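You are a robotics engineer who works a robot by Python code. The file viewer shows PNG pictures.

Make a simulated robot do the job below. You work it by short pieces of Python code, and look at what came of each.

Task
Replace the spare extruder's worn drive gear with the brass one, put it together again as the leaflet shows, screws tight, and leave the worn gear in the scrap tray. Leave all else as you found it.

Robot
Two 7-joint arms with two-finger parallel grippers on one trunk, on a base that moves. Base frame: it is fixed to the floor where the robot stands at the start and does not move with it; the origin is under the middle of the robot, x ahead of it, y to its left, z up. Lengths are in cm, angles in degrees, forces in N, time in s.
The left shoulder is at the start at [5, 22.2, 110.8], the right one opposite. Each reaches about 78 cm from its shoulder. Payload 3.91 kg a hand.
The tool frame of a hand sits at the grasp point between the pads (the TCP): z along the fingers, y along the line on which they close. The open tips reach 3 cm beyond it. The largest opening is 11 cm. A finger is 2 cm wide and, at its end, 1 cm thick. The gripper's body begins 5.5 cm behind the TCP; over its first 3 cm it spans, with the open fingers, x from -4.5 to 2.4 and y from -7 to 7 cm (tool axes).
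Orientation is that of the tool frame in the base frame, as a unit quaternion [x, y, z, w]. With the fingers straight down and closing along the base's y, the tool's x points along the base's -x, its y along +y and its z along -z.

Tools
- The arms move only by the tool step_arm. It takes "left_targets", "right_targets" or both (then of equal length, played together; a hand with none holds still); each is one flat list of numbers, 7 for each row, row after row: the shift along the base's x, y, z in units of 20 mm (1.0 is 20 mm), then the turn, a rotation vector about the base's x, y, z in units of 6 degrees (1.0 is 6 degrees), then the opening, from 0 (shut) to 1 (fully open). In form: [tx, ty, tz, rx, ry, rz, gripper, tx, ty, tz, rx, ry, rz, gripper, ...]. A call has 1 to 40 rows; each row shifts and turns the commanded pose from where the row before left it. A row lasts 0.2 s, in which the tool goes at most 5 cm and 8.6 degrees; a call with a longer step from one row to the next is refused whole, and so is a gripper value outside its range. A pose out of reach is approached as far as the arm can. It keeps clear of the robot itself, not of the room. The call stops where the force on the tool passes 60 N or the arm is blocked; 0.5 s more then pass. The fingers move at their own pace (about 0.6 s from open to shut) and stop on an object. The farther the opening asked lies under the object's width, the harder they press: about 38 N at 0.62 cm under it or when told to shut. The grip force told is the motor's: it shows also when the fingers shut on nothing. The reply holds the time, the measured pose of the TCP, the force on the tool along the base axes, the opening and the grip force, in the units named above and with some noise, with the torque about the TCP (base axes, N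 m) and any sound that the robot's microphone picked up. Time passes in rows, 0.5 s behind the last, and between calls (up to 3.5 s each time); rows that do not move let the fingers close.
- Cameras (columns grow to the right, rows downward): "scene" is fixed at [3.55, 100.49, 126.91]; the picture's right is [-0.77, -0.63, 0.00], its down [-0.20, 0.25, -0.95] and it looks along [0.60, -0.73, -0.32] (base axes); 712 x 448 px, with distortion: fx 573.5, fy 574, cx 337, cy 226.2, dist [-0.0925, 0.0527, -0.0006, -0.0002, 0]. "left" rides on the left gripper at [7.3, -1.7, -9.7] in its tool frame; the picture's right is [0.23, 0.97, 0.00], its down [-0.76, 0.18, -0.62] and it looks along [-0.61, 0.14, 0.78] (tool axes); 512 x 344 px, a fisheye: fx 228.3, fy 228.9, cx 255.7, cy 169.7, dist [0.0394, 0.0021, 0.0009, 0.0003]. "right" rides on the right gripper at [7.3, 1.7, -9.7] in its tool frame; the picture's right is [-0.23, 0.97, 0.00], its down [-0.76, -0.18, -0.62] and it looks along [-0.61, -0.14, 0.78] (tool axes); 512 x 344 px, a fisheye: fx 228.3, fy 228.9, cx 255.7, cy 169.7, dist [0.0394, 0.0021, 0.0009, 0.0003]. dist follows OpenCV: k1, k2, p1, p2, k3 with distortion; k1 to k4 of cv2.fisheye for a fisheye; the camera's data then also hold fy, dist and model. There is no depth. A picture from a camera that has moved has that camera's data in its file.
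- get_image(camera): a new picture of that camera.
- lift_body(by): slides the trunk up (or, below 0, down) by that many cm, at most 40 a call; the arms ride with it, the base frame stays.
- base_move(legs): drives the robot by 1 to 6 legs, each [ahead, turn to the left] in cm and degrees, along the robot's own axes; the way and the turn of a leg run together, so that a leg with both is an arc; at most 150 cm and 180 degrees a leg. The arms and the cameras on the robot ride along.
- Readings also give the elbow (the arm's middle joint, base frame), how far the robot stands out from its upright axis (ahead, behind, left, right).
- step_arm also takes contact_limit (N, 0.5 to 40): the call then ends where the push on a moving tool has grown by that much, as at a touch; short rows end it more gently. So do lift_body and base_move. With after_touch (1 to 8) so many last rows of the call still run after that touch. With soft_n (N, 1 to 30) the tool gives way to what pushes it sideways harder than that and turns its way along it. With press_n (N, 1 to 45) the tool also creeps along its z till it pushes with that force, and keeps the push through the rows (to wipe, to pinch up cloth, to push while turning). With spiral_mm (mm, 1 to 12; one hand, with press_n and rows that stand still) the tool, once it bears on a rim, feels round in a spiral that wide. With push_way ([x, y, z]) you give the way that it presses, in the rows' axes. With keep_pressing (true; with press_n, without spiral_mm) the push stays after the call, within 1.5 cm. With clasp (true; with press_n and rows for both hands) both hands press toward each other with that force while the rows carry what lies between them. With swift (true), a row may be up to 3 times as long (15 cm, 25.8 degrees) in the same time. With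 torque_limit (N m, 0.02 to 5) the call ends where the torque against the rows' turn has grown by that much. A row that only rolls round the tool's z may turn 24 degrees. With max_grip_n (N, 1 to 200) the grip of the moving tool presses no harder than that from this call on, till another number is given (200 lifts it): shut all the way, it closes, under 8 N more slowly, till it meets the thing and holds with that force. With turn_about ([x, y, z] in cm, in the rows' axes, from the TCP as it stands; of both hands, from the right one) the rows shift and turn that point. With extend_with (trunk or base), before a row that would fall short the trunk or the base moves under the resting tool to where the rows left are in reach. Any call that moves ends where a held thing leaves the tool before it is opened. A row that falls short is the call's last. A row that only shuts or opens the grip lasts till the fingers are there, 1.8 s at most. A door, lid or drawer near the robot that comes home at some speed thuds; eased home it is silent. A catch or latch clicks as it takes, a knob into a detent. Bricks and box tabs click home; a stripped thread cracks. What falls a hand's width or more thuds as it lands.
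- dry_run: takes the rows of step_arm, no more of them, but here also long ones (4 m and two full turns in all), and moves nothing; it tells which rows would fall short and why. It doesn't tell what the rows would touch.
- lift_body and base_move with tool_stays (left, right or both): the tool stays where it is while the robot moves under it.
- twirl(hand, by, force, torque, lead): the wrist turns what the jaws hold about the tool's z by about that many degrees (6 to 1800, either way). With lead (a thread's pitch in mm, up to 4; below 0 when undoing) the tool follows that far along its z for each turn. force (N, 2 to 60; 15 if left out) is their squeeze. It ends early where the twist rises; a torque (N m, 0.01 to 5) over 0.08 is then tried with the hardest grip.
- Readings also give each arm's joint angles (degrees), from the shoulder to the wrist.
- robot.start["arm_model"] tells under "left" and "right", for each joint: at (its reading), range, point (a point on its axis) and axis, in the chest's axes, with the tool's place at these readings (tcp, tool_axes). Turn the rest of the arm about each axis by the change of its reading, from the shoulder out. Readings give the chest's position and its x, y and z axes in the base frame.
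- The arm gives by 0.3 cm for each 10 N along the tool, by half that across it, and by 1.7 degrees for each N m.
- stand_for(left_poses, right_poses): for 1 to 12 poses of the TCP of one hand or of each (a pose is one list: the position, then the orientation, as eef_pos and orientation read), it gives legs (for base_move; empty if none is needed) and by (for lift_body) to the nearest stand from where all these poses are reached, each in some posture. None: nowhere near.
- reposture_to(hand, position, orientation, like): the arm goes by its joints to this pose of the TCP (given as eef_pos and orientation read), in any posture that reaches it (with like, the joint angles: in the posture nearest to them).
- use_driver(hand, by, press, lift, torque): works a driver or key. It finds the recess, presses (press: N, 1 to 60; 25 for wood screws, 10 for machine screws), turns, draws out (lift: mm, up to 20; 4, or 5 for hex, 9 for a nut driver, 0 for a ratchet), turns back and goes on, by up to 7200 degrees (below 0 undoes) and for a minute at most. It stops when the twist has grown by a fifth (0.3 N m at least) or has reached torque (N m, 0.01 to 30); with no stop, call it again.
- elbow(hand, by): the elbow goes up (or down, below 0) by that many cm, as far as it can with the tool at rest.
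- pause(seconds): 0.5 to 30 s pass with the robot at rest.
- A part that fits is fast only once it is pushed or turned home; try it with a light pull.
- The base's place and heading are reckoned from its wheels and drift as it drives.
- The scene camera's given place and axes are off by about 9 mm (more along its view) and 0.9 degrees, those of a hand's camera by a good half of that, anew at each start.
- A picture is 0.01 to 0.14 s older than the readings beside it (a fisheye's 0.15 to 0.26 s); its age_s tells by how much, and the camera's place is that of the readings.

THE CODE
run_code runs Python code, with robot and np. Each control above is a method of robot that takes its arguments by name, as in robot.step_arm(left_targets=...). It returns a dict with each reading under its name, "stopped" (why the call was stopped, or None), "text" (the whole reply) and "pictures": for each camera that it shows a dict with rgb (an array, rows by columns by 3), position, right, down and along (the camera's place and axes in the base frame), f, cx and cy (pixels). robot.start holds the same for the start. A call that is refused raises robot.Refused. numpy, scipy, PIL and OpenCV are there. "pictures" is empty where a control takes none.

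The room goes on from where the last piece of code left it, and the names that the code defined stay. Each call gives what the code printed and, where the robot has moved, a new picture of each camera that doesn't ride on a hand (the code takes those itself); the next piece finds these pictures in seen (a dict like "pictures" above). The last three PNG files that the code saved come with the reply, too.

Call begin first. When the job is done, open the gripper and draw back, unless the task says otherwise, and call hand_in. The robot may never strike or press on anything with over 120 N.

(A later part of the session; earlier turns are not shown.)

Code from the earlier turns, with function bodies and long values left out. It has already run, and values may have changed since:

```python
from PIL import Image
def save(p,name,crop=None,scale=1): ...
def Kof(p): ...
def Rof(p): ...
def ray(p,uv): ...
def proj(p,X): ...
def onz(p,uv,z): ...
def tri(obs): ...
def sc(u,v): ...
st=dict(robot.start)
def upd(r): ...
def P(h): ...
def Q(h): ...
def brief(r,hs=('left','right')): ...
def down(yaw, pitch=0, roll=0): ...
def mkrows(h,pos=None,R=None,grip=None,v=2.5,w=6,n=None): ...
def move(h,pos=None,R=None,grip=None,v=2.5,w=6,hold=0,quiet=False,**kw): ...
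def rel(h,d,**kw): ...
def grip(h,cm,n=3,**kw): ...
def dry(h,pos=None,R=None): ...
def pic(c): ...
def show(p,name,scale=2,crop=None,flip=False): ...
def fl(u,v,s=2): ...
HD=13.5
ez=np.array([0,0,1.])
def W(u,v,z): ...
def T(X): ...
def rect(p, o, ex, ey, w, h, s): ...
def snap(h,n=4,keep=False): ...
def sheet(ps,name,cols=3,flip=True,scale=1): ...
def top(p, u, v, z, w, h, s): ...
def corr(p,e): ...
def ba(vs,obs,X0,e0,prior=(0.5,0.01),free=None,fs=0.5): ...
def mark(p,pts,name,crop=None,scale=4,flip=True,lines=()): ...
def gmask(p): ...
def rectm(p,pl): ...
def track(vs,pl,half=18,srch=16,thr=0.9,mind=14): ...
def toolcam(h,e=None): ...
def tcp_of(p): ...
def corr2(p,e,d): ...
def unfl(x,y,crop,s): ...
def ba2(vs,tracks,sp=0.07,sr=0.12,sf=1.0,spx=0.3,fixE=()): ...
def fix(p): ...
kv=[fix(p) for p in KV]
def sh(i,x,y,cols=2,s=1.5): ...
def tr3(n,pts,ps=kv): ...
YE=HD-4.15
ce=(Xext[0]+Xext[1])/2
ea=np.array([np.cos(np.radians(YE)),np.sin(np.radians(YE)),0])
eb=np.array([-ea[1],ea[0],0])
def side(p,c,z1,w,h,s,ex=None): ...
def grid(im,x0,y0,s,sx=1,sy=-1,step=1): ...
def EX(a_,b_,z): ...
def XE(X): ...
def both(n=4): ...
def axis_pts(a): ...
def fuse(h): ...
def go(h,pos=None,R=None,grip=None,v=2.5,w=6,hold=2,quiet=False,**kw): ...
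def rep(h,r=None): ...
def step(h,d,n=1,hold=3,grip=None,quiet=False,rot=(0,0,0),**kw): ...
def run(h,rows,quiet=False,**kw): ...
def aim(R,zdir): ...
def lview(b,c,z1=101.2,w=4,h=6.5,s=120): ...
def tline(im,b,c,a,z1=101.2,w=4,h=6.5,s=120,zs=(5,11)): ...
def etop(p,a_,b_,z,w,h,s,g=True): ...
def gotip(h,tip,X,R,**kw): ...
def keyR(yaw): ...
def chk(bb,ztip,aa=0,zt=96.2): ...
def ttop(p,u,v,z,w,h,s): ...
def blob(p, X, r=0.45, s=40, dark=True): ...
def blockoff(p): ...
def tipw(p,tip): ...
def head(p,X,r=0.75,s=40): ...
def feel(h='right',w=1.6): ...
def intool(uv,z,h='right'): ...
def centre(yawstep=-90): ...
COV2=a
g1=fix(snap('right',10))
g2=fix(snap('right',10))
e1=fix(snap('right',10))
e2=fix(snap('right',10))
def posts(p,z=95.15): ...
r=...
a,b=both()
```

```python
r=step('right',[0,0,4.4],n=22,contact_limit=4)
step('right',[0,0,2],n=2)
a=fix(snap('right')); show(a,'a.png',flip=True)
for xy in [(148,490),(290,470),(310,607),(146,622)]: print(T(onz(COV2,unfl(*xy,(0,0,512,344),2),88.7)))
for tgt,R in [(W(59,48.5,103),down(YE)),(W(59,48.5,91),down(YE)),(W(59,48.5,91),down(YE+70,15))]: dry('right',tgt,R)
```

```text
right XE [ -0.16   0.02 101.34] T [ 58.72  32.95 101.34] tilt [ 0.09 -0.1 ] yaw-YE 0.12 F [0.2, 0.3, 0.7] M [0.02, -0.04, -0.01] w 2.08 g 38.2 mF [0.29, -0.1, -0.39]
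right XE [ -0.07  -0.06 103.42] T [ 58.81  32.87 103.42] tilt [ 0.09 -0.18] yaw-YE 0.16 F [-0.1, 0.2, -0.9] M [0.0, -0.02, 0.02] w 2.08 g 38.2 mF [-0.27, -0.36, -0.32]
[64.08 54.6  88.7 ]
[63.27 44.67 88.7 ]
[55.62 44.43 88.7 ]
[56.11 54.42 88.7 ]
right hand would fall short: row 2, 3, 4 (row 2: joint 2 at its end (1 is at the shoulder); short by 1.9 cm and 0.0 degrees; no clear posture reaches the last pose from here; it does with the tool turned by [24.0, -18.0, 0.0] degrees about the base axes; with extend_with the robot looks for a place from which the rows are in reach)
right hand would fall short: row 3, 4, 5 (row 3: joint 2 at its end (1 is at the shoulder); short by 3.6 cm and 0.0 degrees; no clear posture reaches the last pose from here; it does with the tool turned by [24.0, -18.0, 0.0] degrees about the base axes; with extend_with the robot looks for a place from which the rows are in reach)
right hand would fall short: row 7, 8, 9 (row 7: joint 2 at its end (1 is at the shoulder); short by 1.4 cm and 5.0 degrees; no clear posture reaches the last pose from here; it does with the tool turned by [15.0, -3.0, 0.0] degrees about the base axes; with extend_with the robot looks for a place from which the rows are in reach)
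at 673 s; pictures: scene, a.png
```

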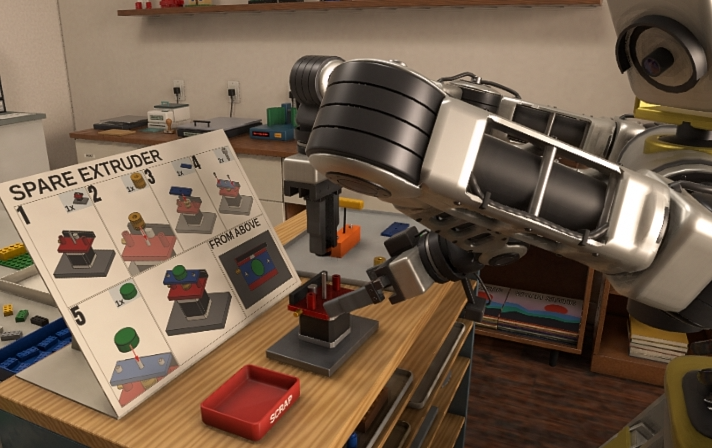

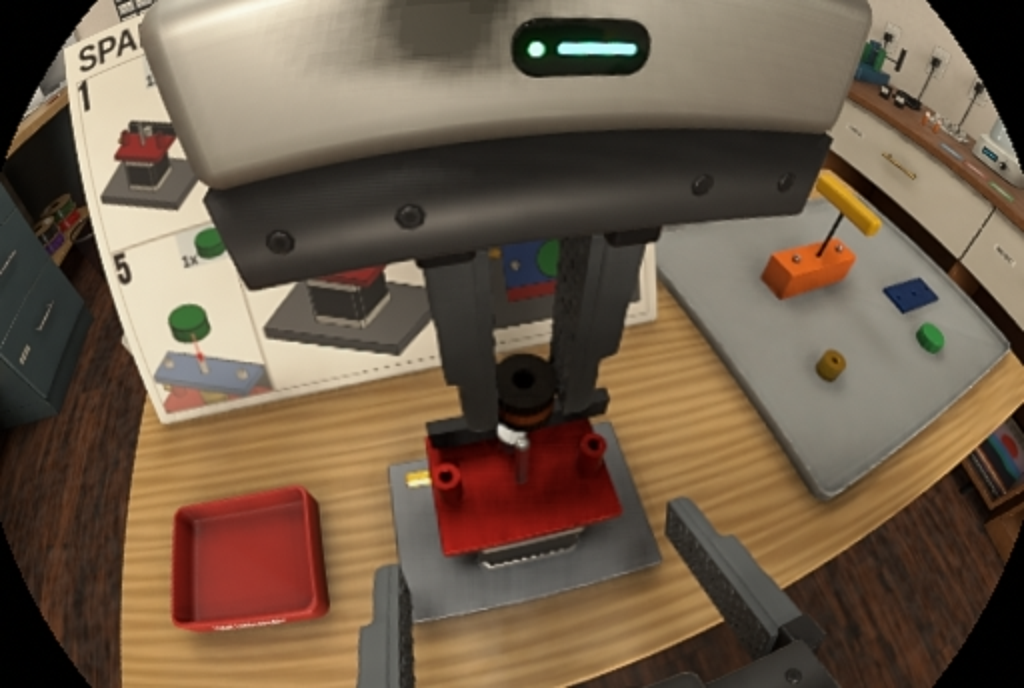

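```python
GHOLD=a
go('right',W(58,17.5,103),down(YE+90),w=8,quiet=True)
go('right',W(58,17.5,91.2),down(YE+90),v=2,contact_limit=5)
r=step('right',[0,0,-2.2],n=18,hold=0,contact_limit=2.5)
WG=fuse('right')[0]
step('right',[0,0,0],grip=3.6/11,hold=4)
step('right',[0,0,12],n=6,quiet=True)
go('right',W(61.5,-4,104),down(HD),w=8)
LOBS=fuse('left'); LJ=list(st['left_joint angles']); print(XE(LOBS[0]),LJ)
```

```text
right XE [  0.28 -15.49  91.41] T [58.04 17.45 91.41] tilt [-0.07  0.15] yaw-YE 90.02 F [0.0, 0.0, -0.3] M [-0.01, -0.02, 0.0] w 2.08 g 37.8 mF [0.24, 0.05, -0.68]
   [stopped] stopped in row 16 (right hand): the force on the tool changed by as much as was asked; the commanded pose now 
right XE [  0.39 -15.47  89.67] T [58.15 17.46 89.67] tilt [-0.03  0.06] yaw-YE 89.97 F [0.2, 0.4, 0.8] M [-0.02, 0.0, -0.01] w 2.08 g 37.7
   >> stopped in row 16 (right hand): the force on the tool changed by as much as was asked; the commanded pose now lies on the row's line, as far along as the tool got
right XE [  0.39 -15.47  89.67] T [58.15 17.46 89.67] tilt [-0.03  0.06] yaw-YE 89.96 F [-1.1, -0.7, 1.1] M [-0.01, 0.01, 0.01] w 3.61 g 0.0 mF [-0.1, -0.17, 0.26]
right XE [  5.45 -36.71 103.89] T [ 61.66  -4.09 103.89] tilt [-0.23 -0.25] yaw-YE 4.30 F [0.7, 0.1, 0.7] M [-0.03, 0.0, 0.01] w 3.61 g 0.0 mF [-0.12, -0.01, 0.06]
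[-6.76  0.17 96.71] [116.4, 29.1, -125.2, 143.8, 30.5, -84.4, 123.1]
at 691 s; pictures: scene
```

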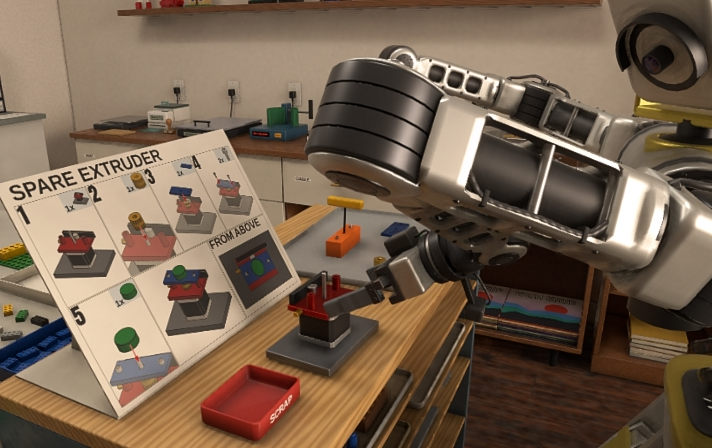

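```python
go('left',W(53,34,108),down(HD,25),quiet=True)
go('left',W(58.15,17.46,104),down(HD),grip=3.8/11)
dry('left',W(58.15,17.46,89.7),down(HD))
go('left',W(58.15,17.46,94),down(HD),v=2,contact_limit=6)
b=fix(snap('left',6)); show(b,'a.png',flip=True)
Image.fromarray(ttop(b,58.15,17.46,87.7,6,6,80)).save('b.png')
```

```text
left XE [  0.13 -15.2  104.04] T [ 57.91  17.74 104.04] tilt [-0.11 -0.18] yaw-YE 4.32 F [1.0, 0.1, -0.8] M [-0.02, -0.01, 0.01] w 3.81 g 0.0 mF [0.07, -0.39, 0.15]
every row is in reach
left XE [  0.51 -15.46  93.92] T [58.27 17.46 93.92] tilt [ 0.06 -0.19] yaw-YE 4.30 F [0.3, -0.3, -0.1] M [-0.02, -0.01, -0.02] w 3.81 g 0.1 mF [-0.28, -0.19, 0.23]
at 699 s; pictures: scene, a.png, b.png
```

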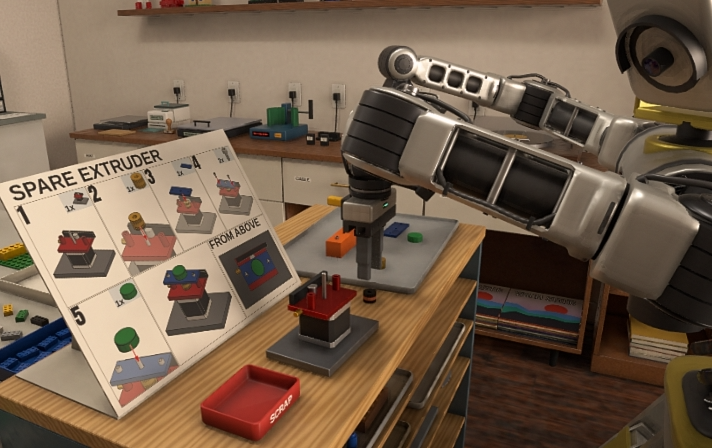

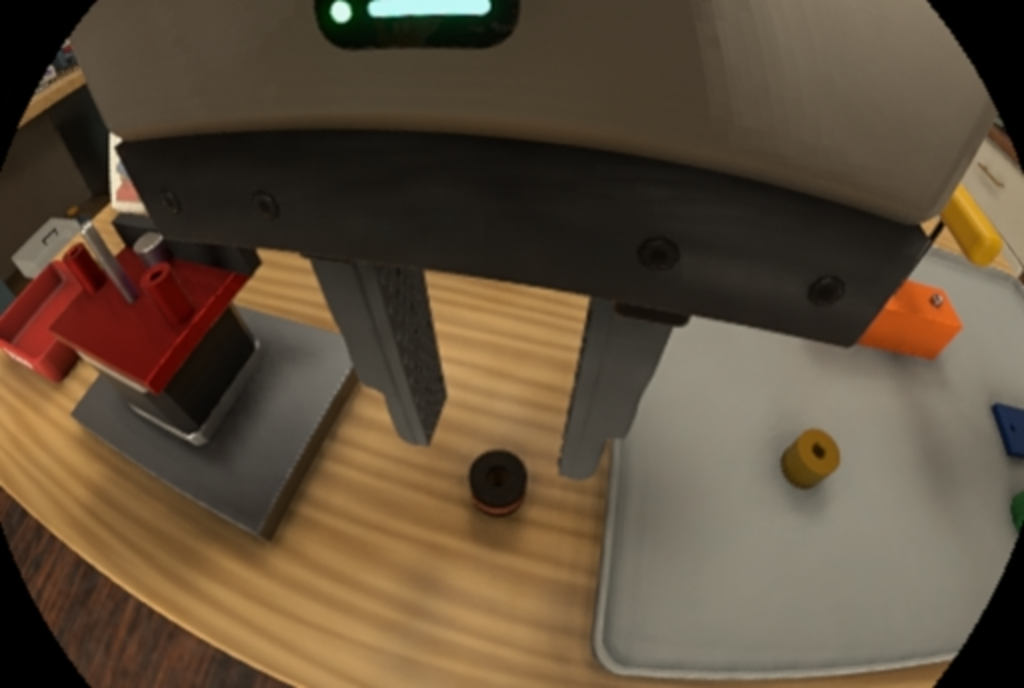

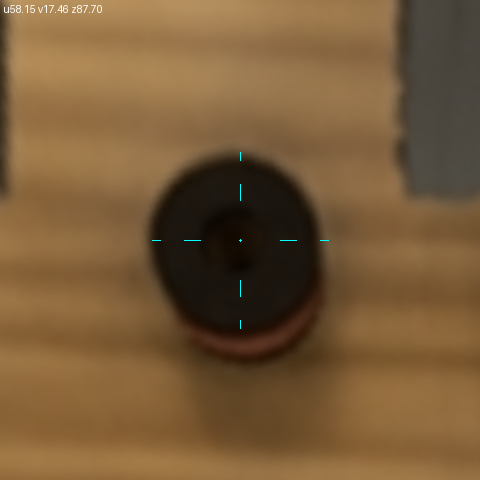

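```python
r=go('left',W(58.15,17.52,89.65),down(HD),v=0.7,contact_limit=4)
step('left',[0,0,0],grip=0,hold=5)
step('left',[0,0,14.5],n=8)
go('left',W(59.8,49.6,104),down(HD),v=3)
b=fix(snap('left',4)); show(b,'a.png',flip=True)
Image.fromarray(ttop(b,59.8,49.6,88.7,16,14,40)).save('b.png')
```

```text
left XE [  0.29 -15.55  89.63] T [58.04 17.38 89.63] tilt [-0.03  0.47] yaw-YE 3.98 F [-0.1, -0.4, 0.5] M [0.02, -0.02, 0.03] w 3.81 g 0.0 mF [0.0, 0.17, -0.32]
left XE [  0.28 -15.55  89.63] T [58.04 17.39 89.63] tilt [-0.03  0.46] yaw-YE 3.98 F [0.3, 0.2, 0.5] M [0.02, 0.01, 0.02] w 2.09 g 38.3 mF [0.26, -0.07, 0.07]
left XE [  0.47 -15.54 104.24] T [ 58.22  17.38 104.24] tilt [0.   0.51] yaw-YE 4.00 F [-0.7, 0.1, -0.2] M [0.01, -0.03, -0.01] w 2.09 g 38.1 mF [-0.21, -0.18, -0.42]
left XE [ -0.14  16.49 103.92] T [ 59.94  49.37 103.92] tilt [ 0.25 -0.13] yaw-YE 3.91 F [-0.2, 0.6, -0.7] M [-0.02, -0.01, 0.02] w 2.09 g 38.0 mF [-0.06, 0.6, -0.58]
at 709 s; pictures: scene, a.png, b.png
```

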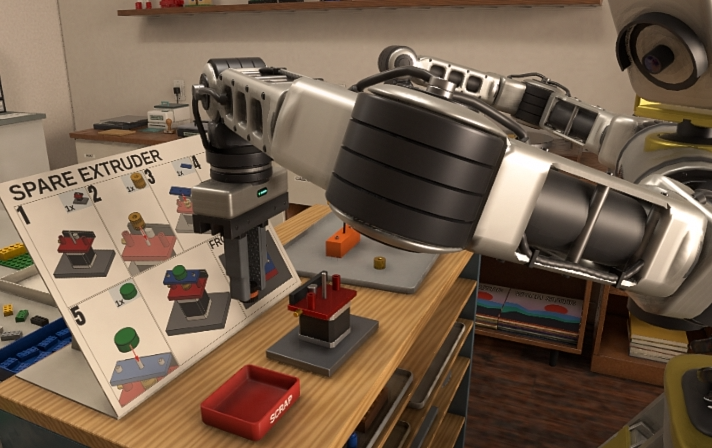

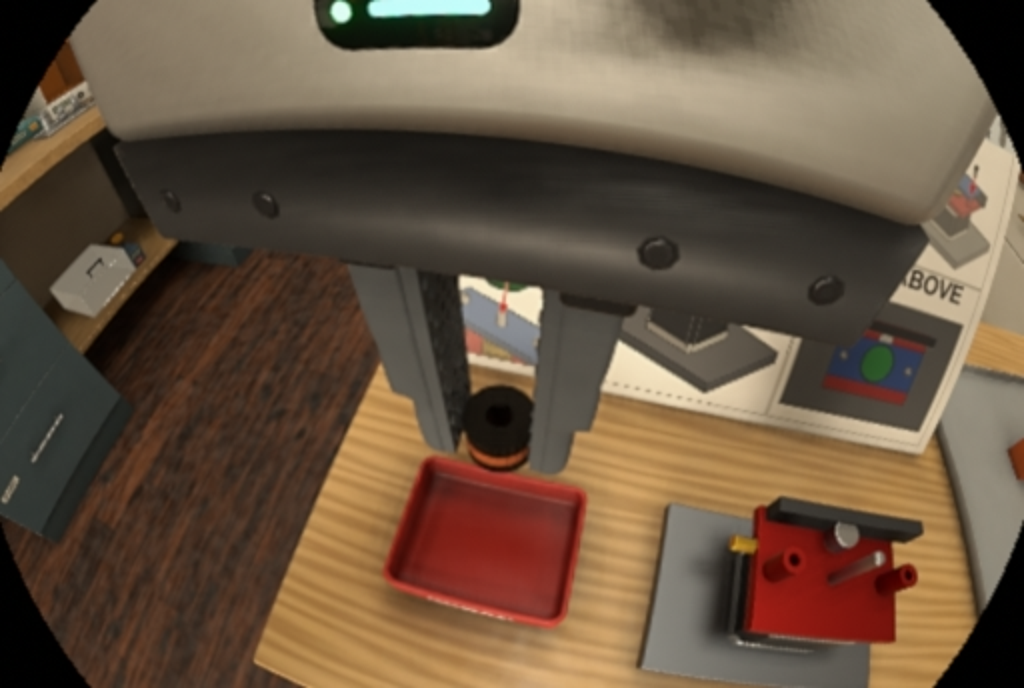

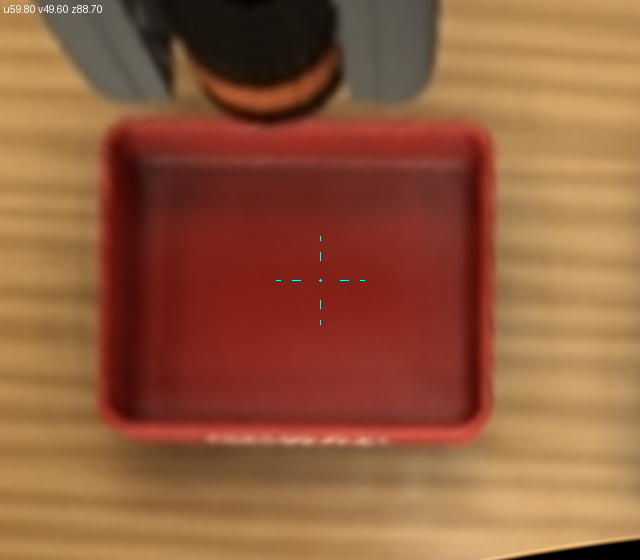

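```python
go('left',W(59.8,50.2,91.6),down(HD),v=1.5,contact_limit=5)
r=step('left',[0,0,-2.3],n=18,hold=0,contact_limit=2.5)
step('left',[0,0,0],grip=3.6/11,hold=4)
step('left',[0,0,13],n=7)
b=fix(snap('left',4)); show(b,'a.png',flip=True)
go('left',W(53,36,108),down(HD,22),grip=1.0,quiet=True)
go('left',EX(-6.5,0.3,97.0),down(YE,58))
print(st['left_joint angles'])
```

```text
left XE [-0.44 17.35 91.53] T [59.7  50.25 91.53] tilt [ 0.03 -0.23] yaw-YE 4.25 F [0.1, 0.8, 0.4] M [0.01, -0.01, -0.02] w 2.09 g 37.3 mF [-0.54, -0.09, -1.07]
   [stopped] stopped in row 13 (left hand): the force on the tool changed by as much as was asked; the commanded pose now l
left XE [-0.44 17.49 90.1 ] T [59.71 50.39 90.1 ] tilt [ 0.07 -0.27] yaw-YE 4.25 F [0.5, 0.1, 0.2] M [0.04, 0.02, -0.03] w 2.09 g 37.7
   >> stopped in row 13 (left hand): the force on the tool changed by as much as was asked; the commanded pose now lies on the row's line, as far along as the tool got
left XE [-0.44 17.49 90.1 ] T [59.71 50.39 90.1 ] tilt [ 0.07 -0.27] yaw-YE 4.25 F [1.1, 0.0, -0.1] M [0.03, 0.01, 0.02] w 3.58 g 0.0 mF [-0.12, -0.11, 0.02]
left XE [ -0.59  17.45 103.05] T [ 59.55  50.37 103.05] tilt [-0.01 -0.27] yaw-YE 4.25 F [0.4, -0.3, 0.1] M [0.0, -0.02, 0.0] w 3.58 g 0.0 mF [-0.16, 0.05, 0.32]
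left XE [-6.34  0.25 96.96] T [52.57 33.62 96.96] tilt [48.66  0.09] yaw-YE 0.11 F [0.1, 0.4, 0.1] M [-0.04, -0.01, 0.01] w 11.02 g 0.1 mF [0.52, 0.05, -0.12]
[114.7, 31.6, -122.1, 143.1, 31.7, -84.4, 119.1]
at 724 s; pictures: scene, a.png
```

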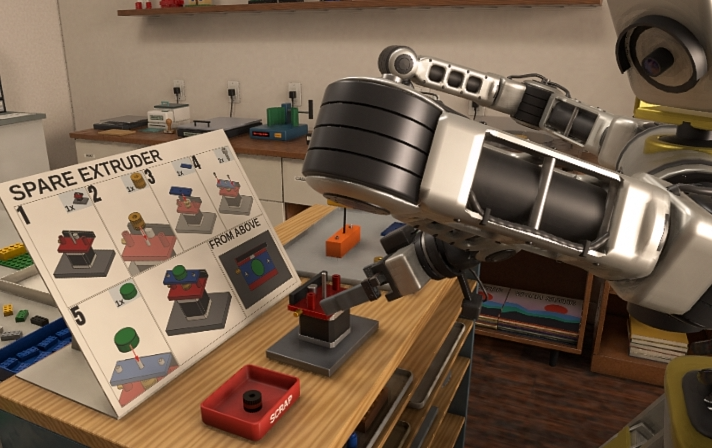

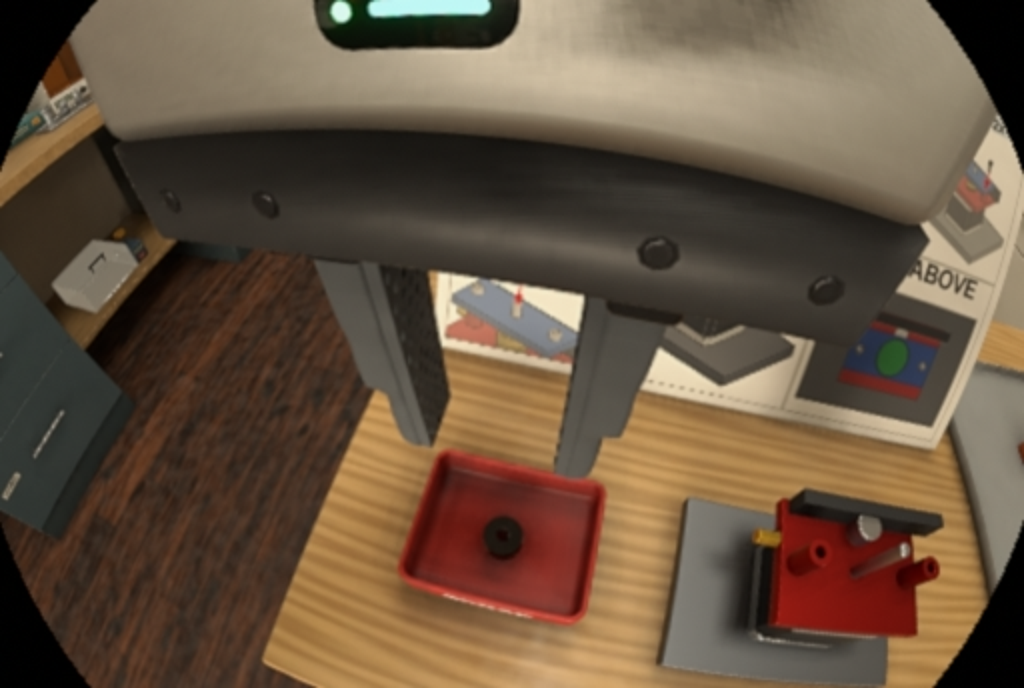

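```python
go('right',W(61.45,4.38,100),down(HD),v=3,quiet=True)
go('right',W(61.45,4.38,92.5),down(HD),v=2)
a=fix(snap('right',6)); X,dd=blob(a,W(61.45,4.38,88.1),r=0.6); print(T(X),dd)
d=X-a['tcp']; d[2]=90.0-a['tcp'][2]
step('right',d,n=6,contact_limit=4)
a=fix(snap('right',6)); X,dd=blob(a,W(61.45,4.38,88.1),r=0.6); print(T(X),dd,T(a['tcp']))
mark(a,[],'a.png',(195,85,305,180),8);
```

```text
right XE [  4.52 -28.27  92.5 ] T [61.34  4.39 92.5 ] tilt [0.23 0.  ] yaw-YE 3.94 F [0.7, -0.1, 0.5] M [0.02, 0.06, 0.01] w 3.61 g 0.1 mF [0.27, -0.15, -0.47]
[61.36  4.5  88.1 ] 0.7363806094521944
right XE [  4.52 -28.26  90.02] T [61.35  4.4  90.02] tilt [0.25 0.07] yaw-YE 3.97 F [0.4, 0.7, -0.8] M [-0.01, 0.03, 0.0] w 3.61 g 0.0 mF [0.26, -0.09, -0.08]
[61.43  4.46 88.1 ] 0.7606002075099166 [61.35  4.4  90.02]
at 729 s; pictures: scene, a.png
```

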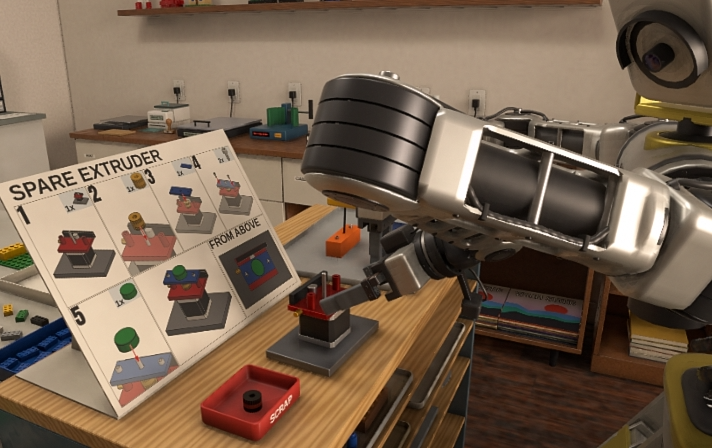

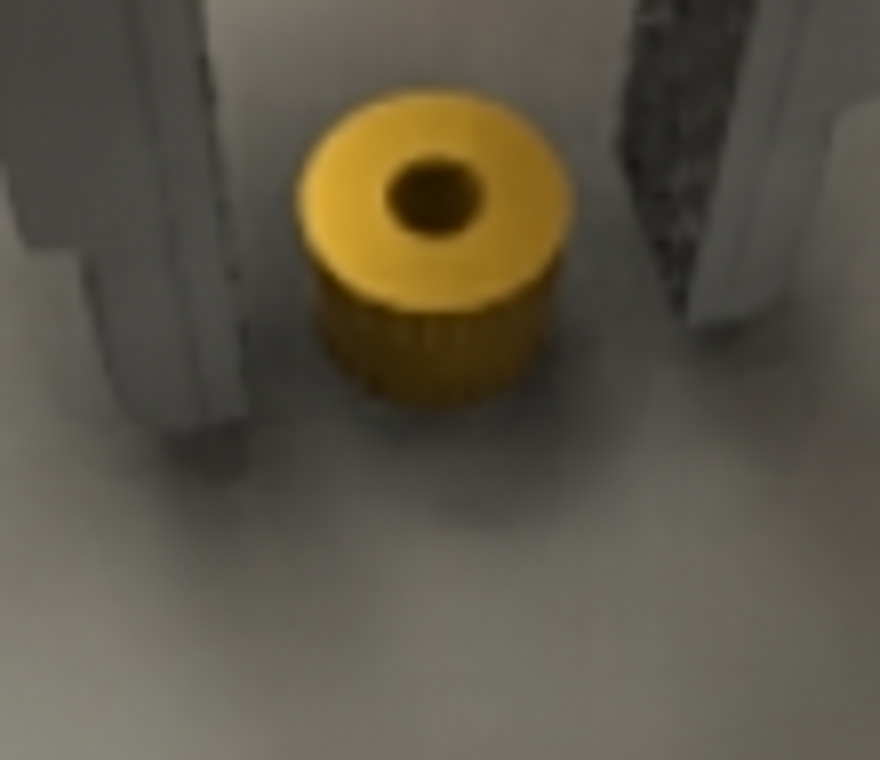

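```python
step('right',W(0.05,0.05,0),quiet=True)
step('right',[0,0,0],grip=0,hold=5)
step('right',[0,0,14],n=7,quiet=True)
go('right',EX(-0.09,-0.04,104),down(YE),v=3,quiet=True)
go('right',EX(-0.09,-0.04,101.2),down(YE),v=1)
a,b=both(6)
cr=(195,75,305,180)
sheet([mark(GHOLD,[],None,cr,6),mark(a,[],None,cr,6)],'a.png',cols=2,flip=False)
Image.fromarray(grid(side(b,ce,100,10,7,110),-5,100,110)).save('b.png')
print([XE(x) for x in posts(a)])
```

```text
right XE [  4.65 -28.16  89.97] T [61.48  4.49 89.97] tilt [0.25 0.04] yaw-YE 3.93 F [0.7, -0.4, -0.3] M [-0.02, 0.0, 0.01] w 2.09 g 37.5 mF [0.01, 0.05, 0.09]
right XE [ -0.21   0.04 101.18] T [ 58.68  32.97 101.18] tilt [0.12 0.1 ] yaw-YE -0.09 F [0.2, -0.6, -1.1] M [-0.01, -0.01, -0.01] w 2.09 g 38.2 mF [0.07, -0.14, -0.51]
[array([-0.11,  3.32, 95.15]), array([-0.09, -3.44, 95.15])]
at 737 s; pictures: scene, a.png, b.png
```

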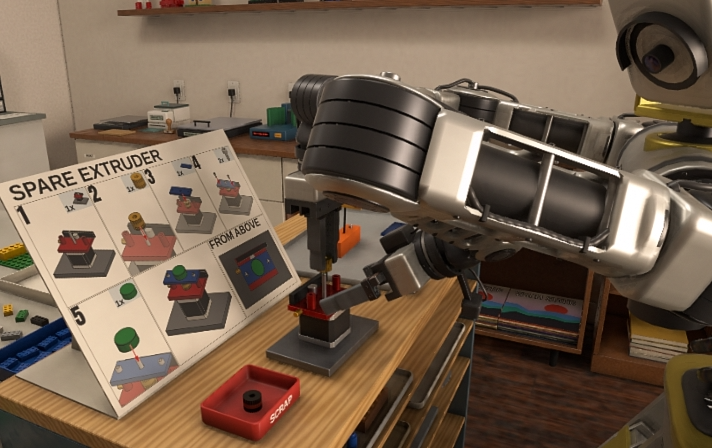

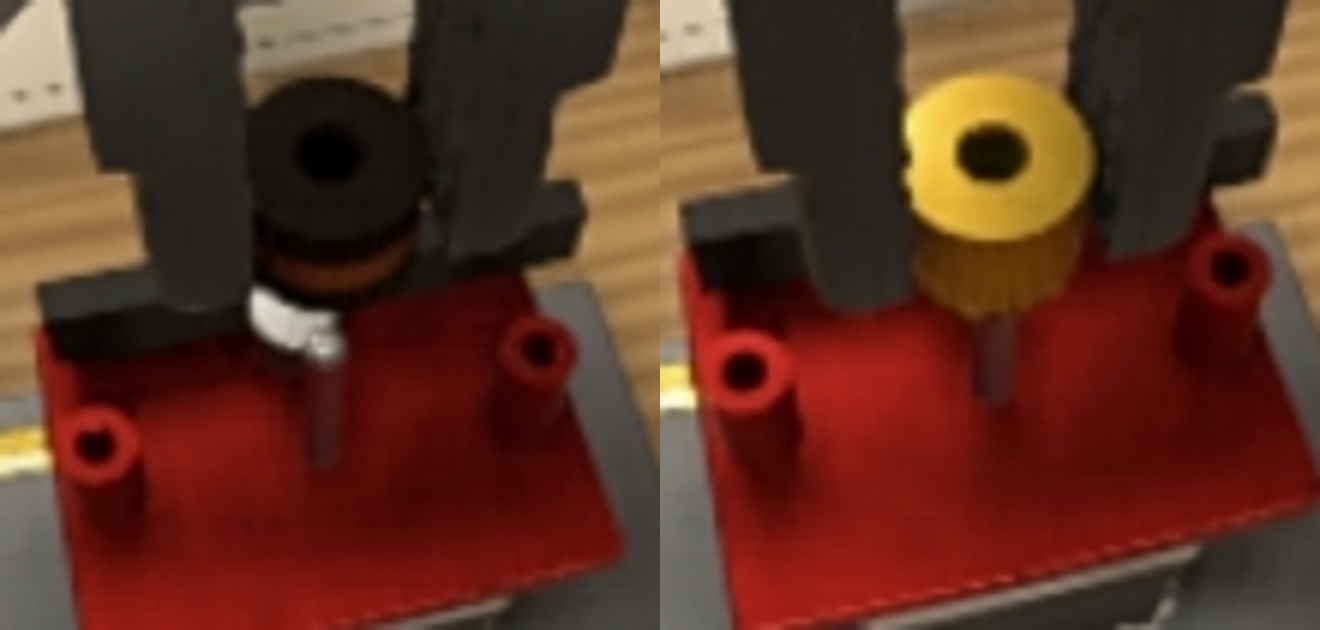

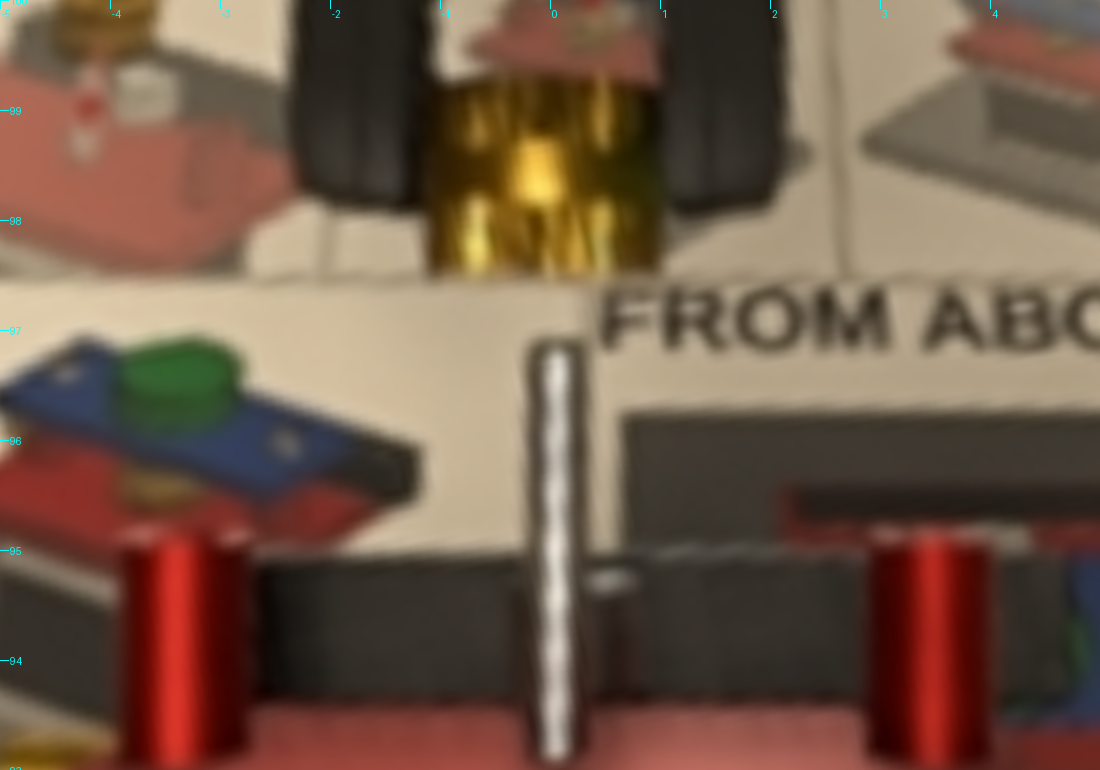

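```python
step('right',ea*0.09-eb*0.11-ez*0.3,n=2)
a,b=both(6); print([XE(x) for x in posts(a)],XE(a['tcp']))
r=step('right',[0,0,-1.2],n=12,contact_limit=2.5)
if not r['stopped']: r=step('right',[0,0,-3.3],n=22,hold=0,contact_limit=3)
a,b=both(6)
Image.fromarray(grid(side(b,ce,99.5,10,7,110),-5,99.5,110)).save('b.png')
```

```text
right XE [ -0.06  -0.08 100.89] T [ 58.82  32.85 100.89] tilt [0.12 0.08] yaw-YE -0.07 F [0.4, 0.4, -0.5] M [-0.01, -0.02, 0.01] w 2.09 g 37.9 mF [0.17, -0.09, -0.66]
[array([-0.04,  3.35, 95.15]), array([-0.04, -3.41, 95.15])] [ -0.06  -0.08 100.89]
   [stopped] stopped in row 11 (right hand): the force on the tool changed by as much as was asked; the commanded pose now 
right XE [-0.09  0.04 99.97] T [58.79 32.96 99.97] tilt [0.07 0.05] yaw-YE -0.07 F [0.1, -0.1, -0.2] M [0.0, 0.04, -0.02] w 2.09 g 38.2
   >> stopped in row 11 (right hand): the force on the tool changed by as much as was asked; the commanded pose now lies on the row's line, as far along as the tool got
at 741 s; pictures: scene, b.png
```

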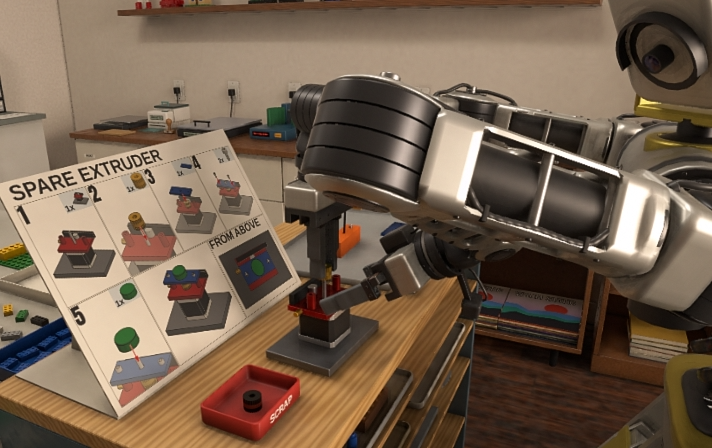

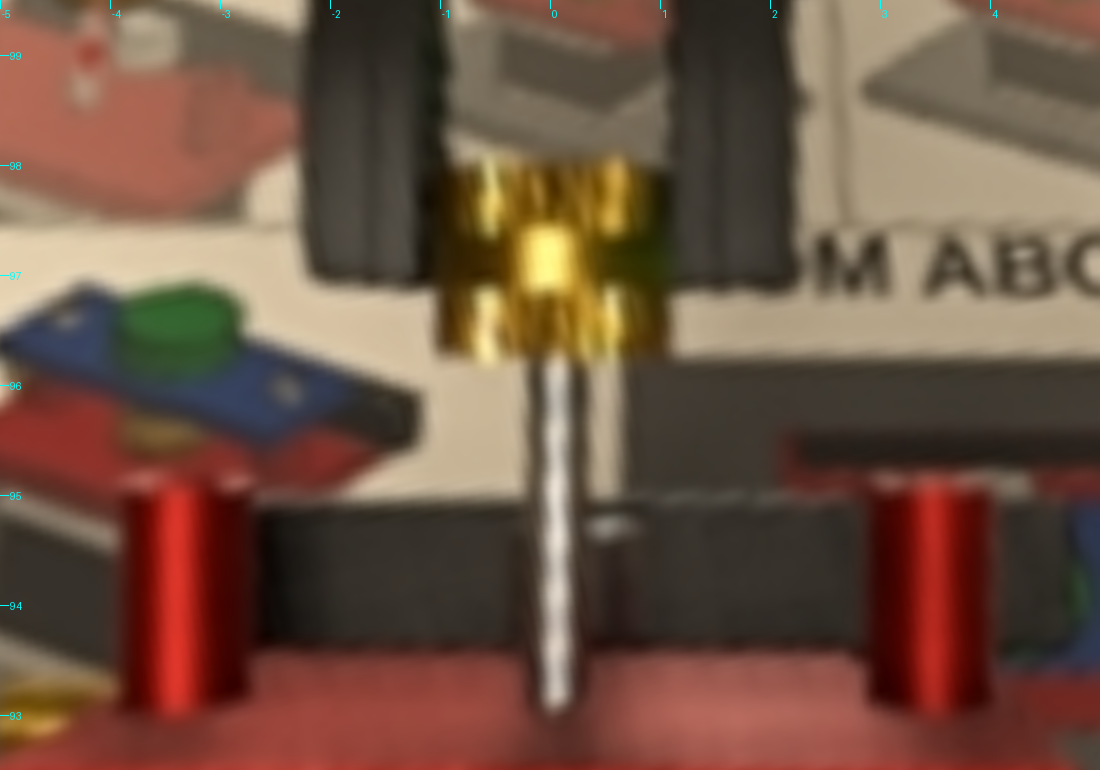

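```python
def fab(r,h='right'):
    F=np.array(r[h+'_mean force']); return np.round([F@ea,F@eb,F[2]],2)
step('right',-eb*0.03,quiet=True)
for i in range(5):
    r=step('right',[0,0,-0.08],hold=4,quiet=True); print(fab(r),st['right_moment'],XE(fuse('right')[0]))
    if r['right_mean force'][2]>5: break
```

```text
[-0.63  0.35 -0.23] [0.0, 0.04, -0.02] [ -0.05  -0.06 100.05]
[-0.79 -0.12 -0.17] [0.01, 0.02, 0.02] [-0.07 -0.08 99.84]
[ 0.06 -0.05 -0.61] [-0.02, -0.02, 0.01] [-0.02 -0.07 99.72]
[-0.16  0.37 -0.38] [0.02, 0.02, -0.01] [-0.02 -0.07 99.72]
[-0.17 -0.   -0.47] [0.04, -0.01, 0.01] [-0.09 -0.15 99.61]
at 748 s; pictures: scene
```

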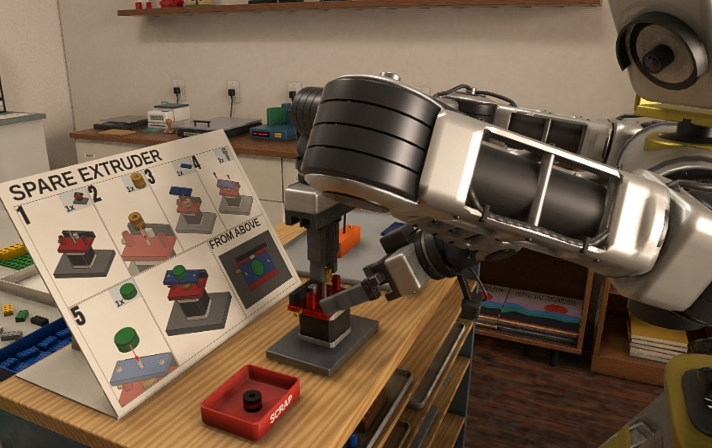

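```python
r=step('right',[0,0,-3.2],n=24,hold=0,contact_limit=4)
r=step('right',[0,0,0],hold=3)
a,b=both(6)
Image.fromarray(grid(side(b,ce,99.5,10,7,110),-5,99.5,110)).save('b.png')
```

```text
[stopped] stopped in row 24 (right hand): the force on the tool changed by as much as was asked; the commanded pose now 
right XE [-0.06 -0.14 96.73] T [58.81 32.78 96.73] tilt [0.08 0.1 ] yaw-YE -0.09 F [0.1, 0.3, 0.4] M [0.01, 0.0, 0.0] w 2.09 g 38.3
   >> stopped in row 24 (right hand): the force on the tool changed by as much as was asked; the commanded pose now lies on the row's line, as far along as the tool got
right XE [-0.06 -0.14 96.73] T [58.81 32.78 96.73] tilt [0.08 0.1 ] yaw-YE -0.08 F [-0.1, 0.3, 0.3] M [0.0, 0.0, -0.01] w 2.09 g 38.4 mF [0.17, 0.36, 0.51]
at 754 s; pictures: scene, b.png
```

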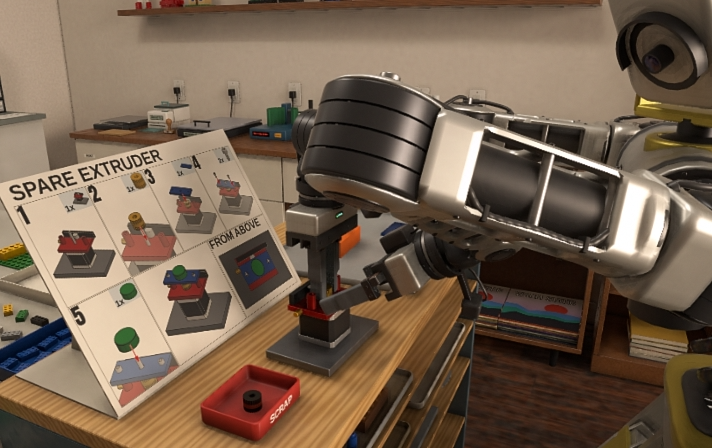

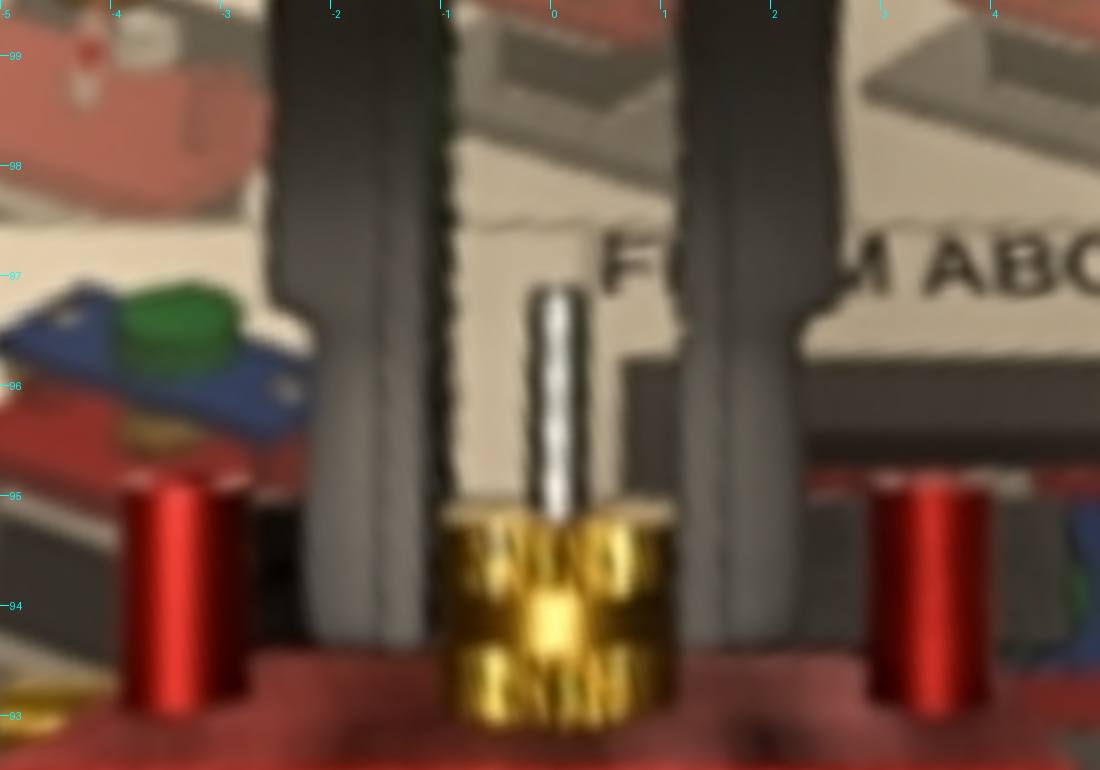

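```python
step('right',[0,0,-0.25],n=3)
step('right',[0,0,0.25],n=2)
step('right',[0,0,0],grip=2.75/11,hold=4)
step('right',[0,0,4.2],n=8,contact_limit=4)
a,b=both(6); print([XE(x) for x in posts(a)])
Image.fromarray(grid(side(b,ce,99.5,10,7,110),-5,99.5,110)).save('b.png')
step('right',[0,0,3],n=2,quiet=True)
go('right',W(65.7,-16.34,104),down(HD),v=3,grip=9.7/11,quiet=True)
go('right',W(65.7,-16.34,91.5),down(HD),v=2)
a=fix(snap('right',6))
Image.fromarray(ttop(a,65.7,-16.34,86.9,12,7,100)).save('a.png')
```

```text
right XE [-0.05 -0.08 96.72] T [58.82 32.84 96.72] tilt [0.2  0.24] yaw-YE -0.02 F [-0.2, 1.1, 4.1] M [-0.01, -0.03, 0.02] w 2.09 g 37.7 mF [-0.89, 1.27, 3.97]
right XE [-0.05 -0.04 96.72] T [58.83 32.88 96.72] tilt [0.13 0.1 ] yaw-YE -0.12 F [0.5, 0.5, 0.1] M [-0.01, 0.02, -0.01] w 2.09 g 38.0 mF [-0.18, -0.1, 0.74]
right XE [-0.05 -0.04 96.72] T [58.82 32.88 96.72] tilt [0.12 0.11] yaw-YE -0.12 F [0.1, 0.4, -0.3] M [0.0, -0.05, 0.01] w 2.77 g 0.0 mF [0.22, -0.32, 0.18]
right XE [ -0.01  -0.05 100.93] T [ 58.86  32.86 100.93] tilt [0.09 0.04] yaw-YE -0.10 F [-0.5, 0.4, 0.1] M [-0.01, -0.01, 0.02] w 2.77 g 0.1 mF [0.07, -0.39, -0.05]
[array([-0.06,  3.37, 95.15]), array([-0.06, -3.37, 95.15])]
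right XE [ 10.23 -48.48  91.49] T [ 65.57 -16.18  91.49] tilt [-0.14 -0.16] yaw-YE 4.29 F [0.7, 0.6, 0.0] M [0.02, -0.03, -0.02] w 9.65 g 0.0 mF [0.35, 0.1, -0.67]
at 767 s; pictures: scene, b.png, a.png
```

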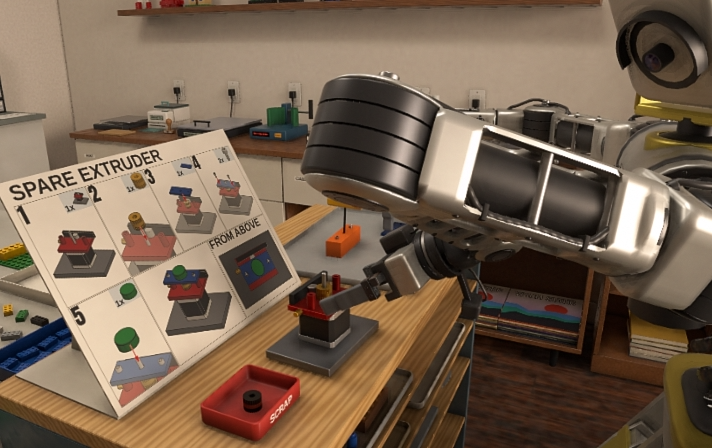

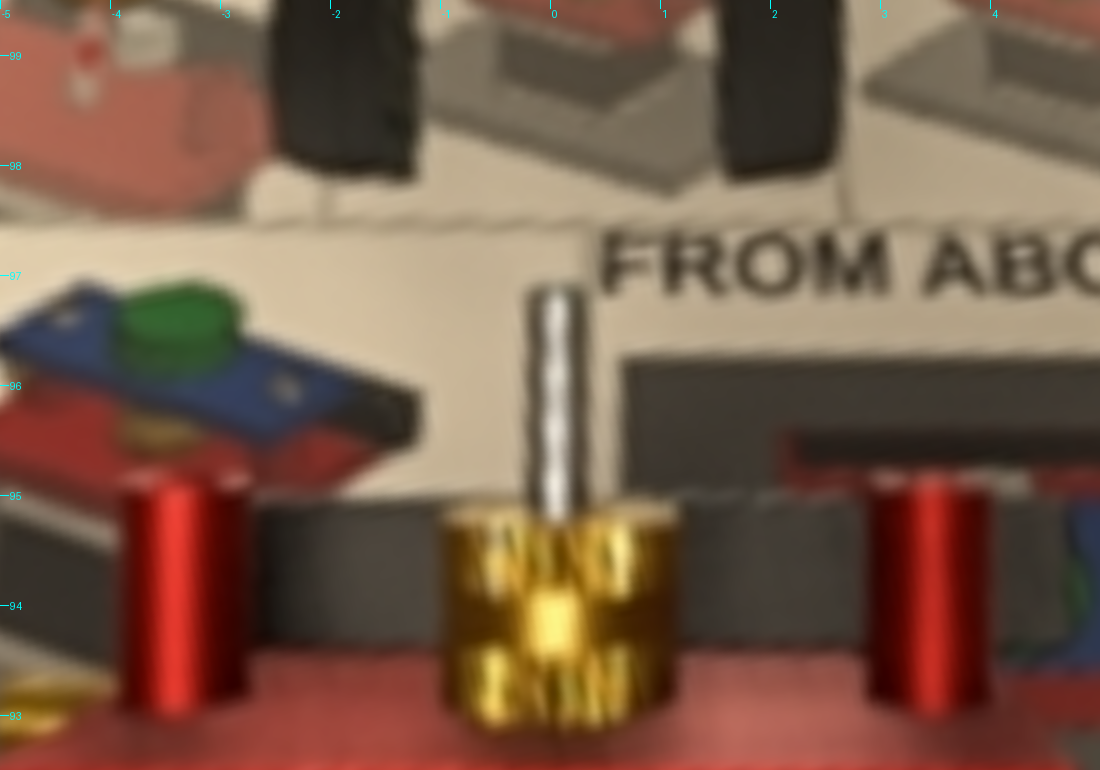

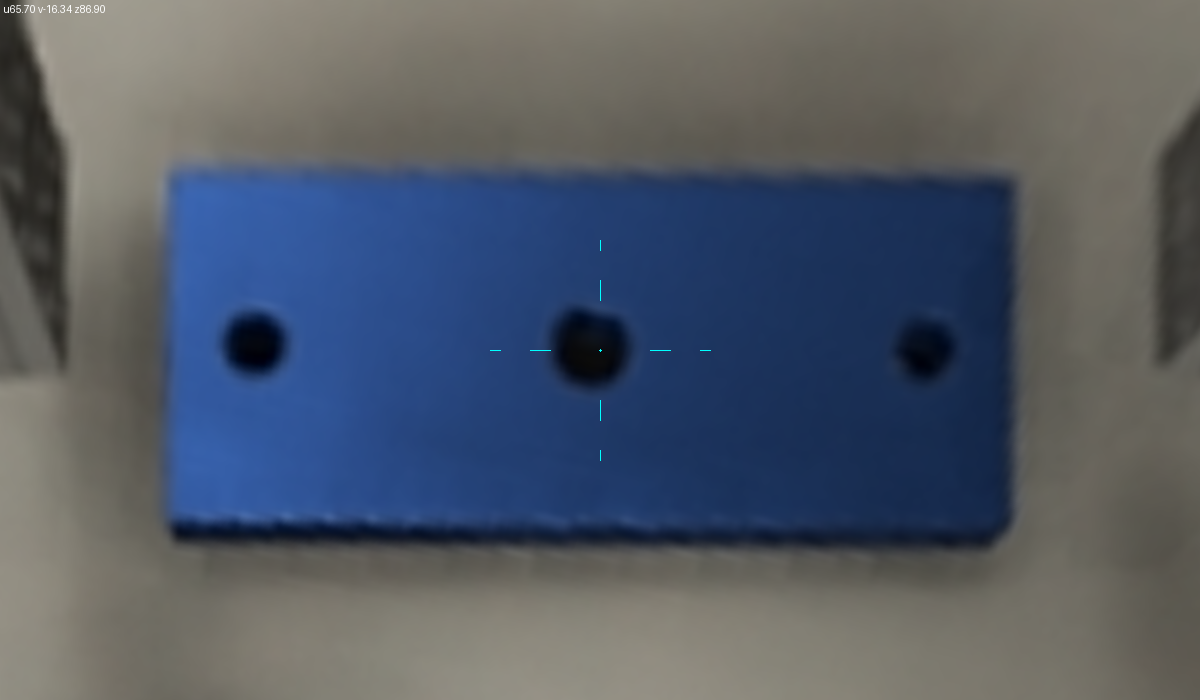

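```python
step('right',W(0.13,-0.06,-1.5),rot=(0,0,-0.5),n=4,contact_limit=3,quiet=True)
r=step('right',[0,0,-1.0],n=10,hold=0,contact_limit=2.5)
step('right',[0,0,0.06],hold=1,quiet=True)
F=feel()
step('right',[0,0,14.5],n=8,quiet=True)
go('right',EX(-0.06,-0.03,104),down(YE),v=3,quiet=True)
go('right',EX(-0.06,-0.03,100.6),down(YE),v=1)
a,b=both(8)
Image.fromarray(etop(a,0,0,a['tcp'][2]-2.45,12,8,100)).save('a.png')
Image.fromarray(grid(side(b,ce,99.5,12,7,100),-6,99.5,100)).save('b.png')
```

```text
[stopped] stopped in row 9 (right hand): the force on the tool changed by as much as was asked; the commanded pose now l
right XE [ 10.29 -48.66  89.39] T [ 65.62 -16.36  89.39] tilt [-0.09 -0.07] yaw-YE 3.75 F [0.4, -0.3, 1.3] M [0.02, 0.0, -0.04] w 9.65 g 0.1
   >> stopped in row 9 (right hand): the force on the tool changed by as much as was asked; the commanded pose now lies on the row's line, as far along as the tool got
   F a,b,z [0.03 0.33 0.11] w 8.48 M [-0.03, 0.01, -0.02]
right XE [ -0.15   0.13 100.75] T [ 58.73  33.06 100.75] tilt [ 0.24 -0.2 ] yaw-YE -0.00 F [1.0, -0.7, 0.1] M [0.0, -0.02, 0.0] w 8.48 g 38.3 mF [-0.29, -0.29, -0.84]
at 782 s; pictures: scene, a.png, b.png
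```

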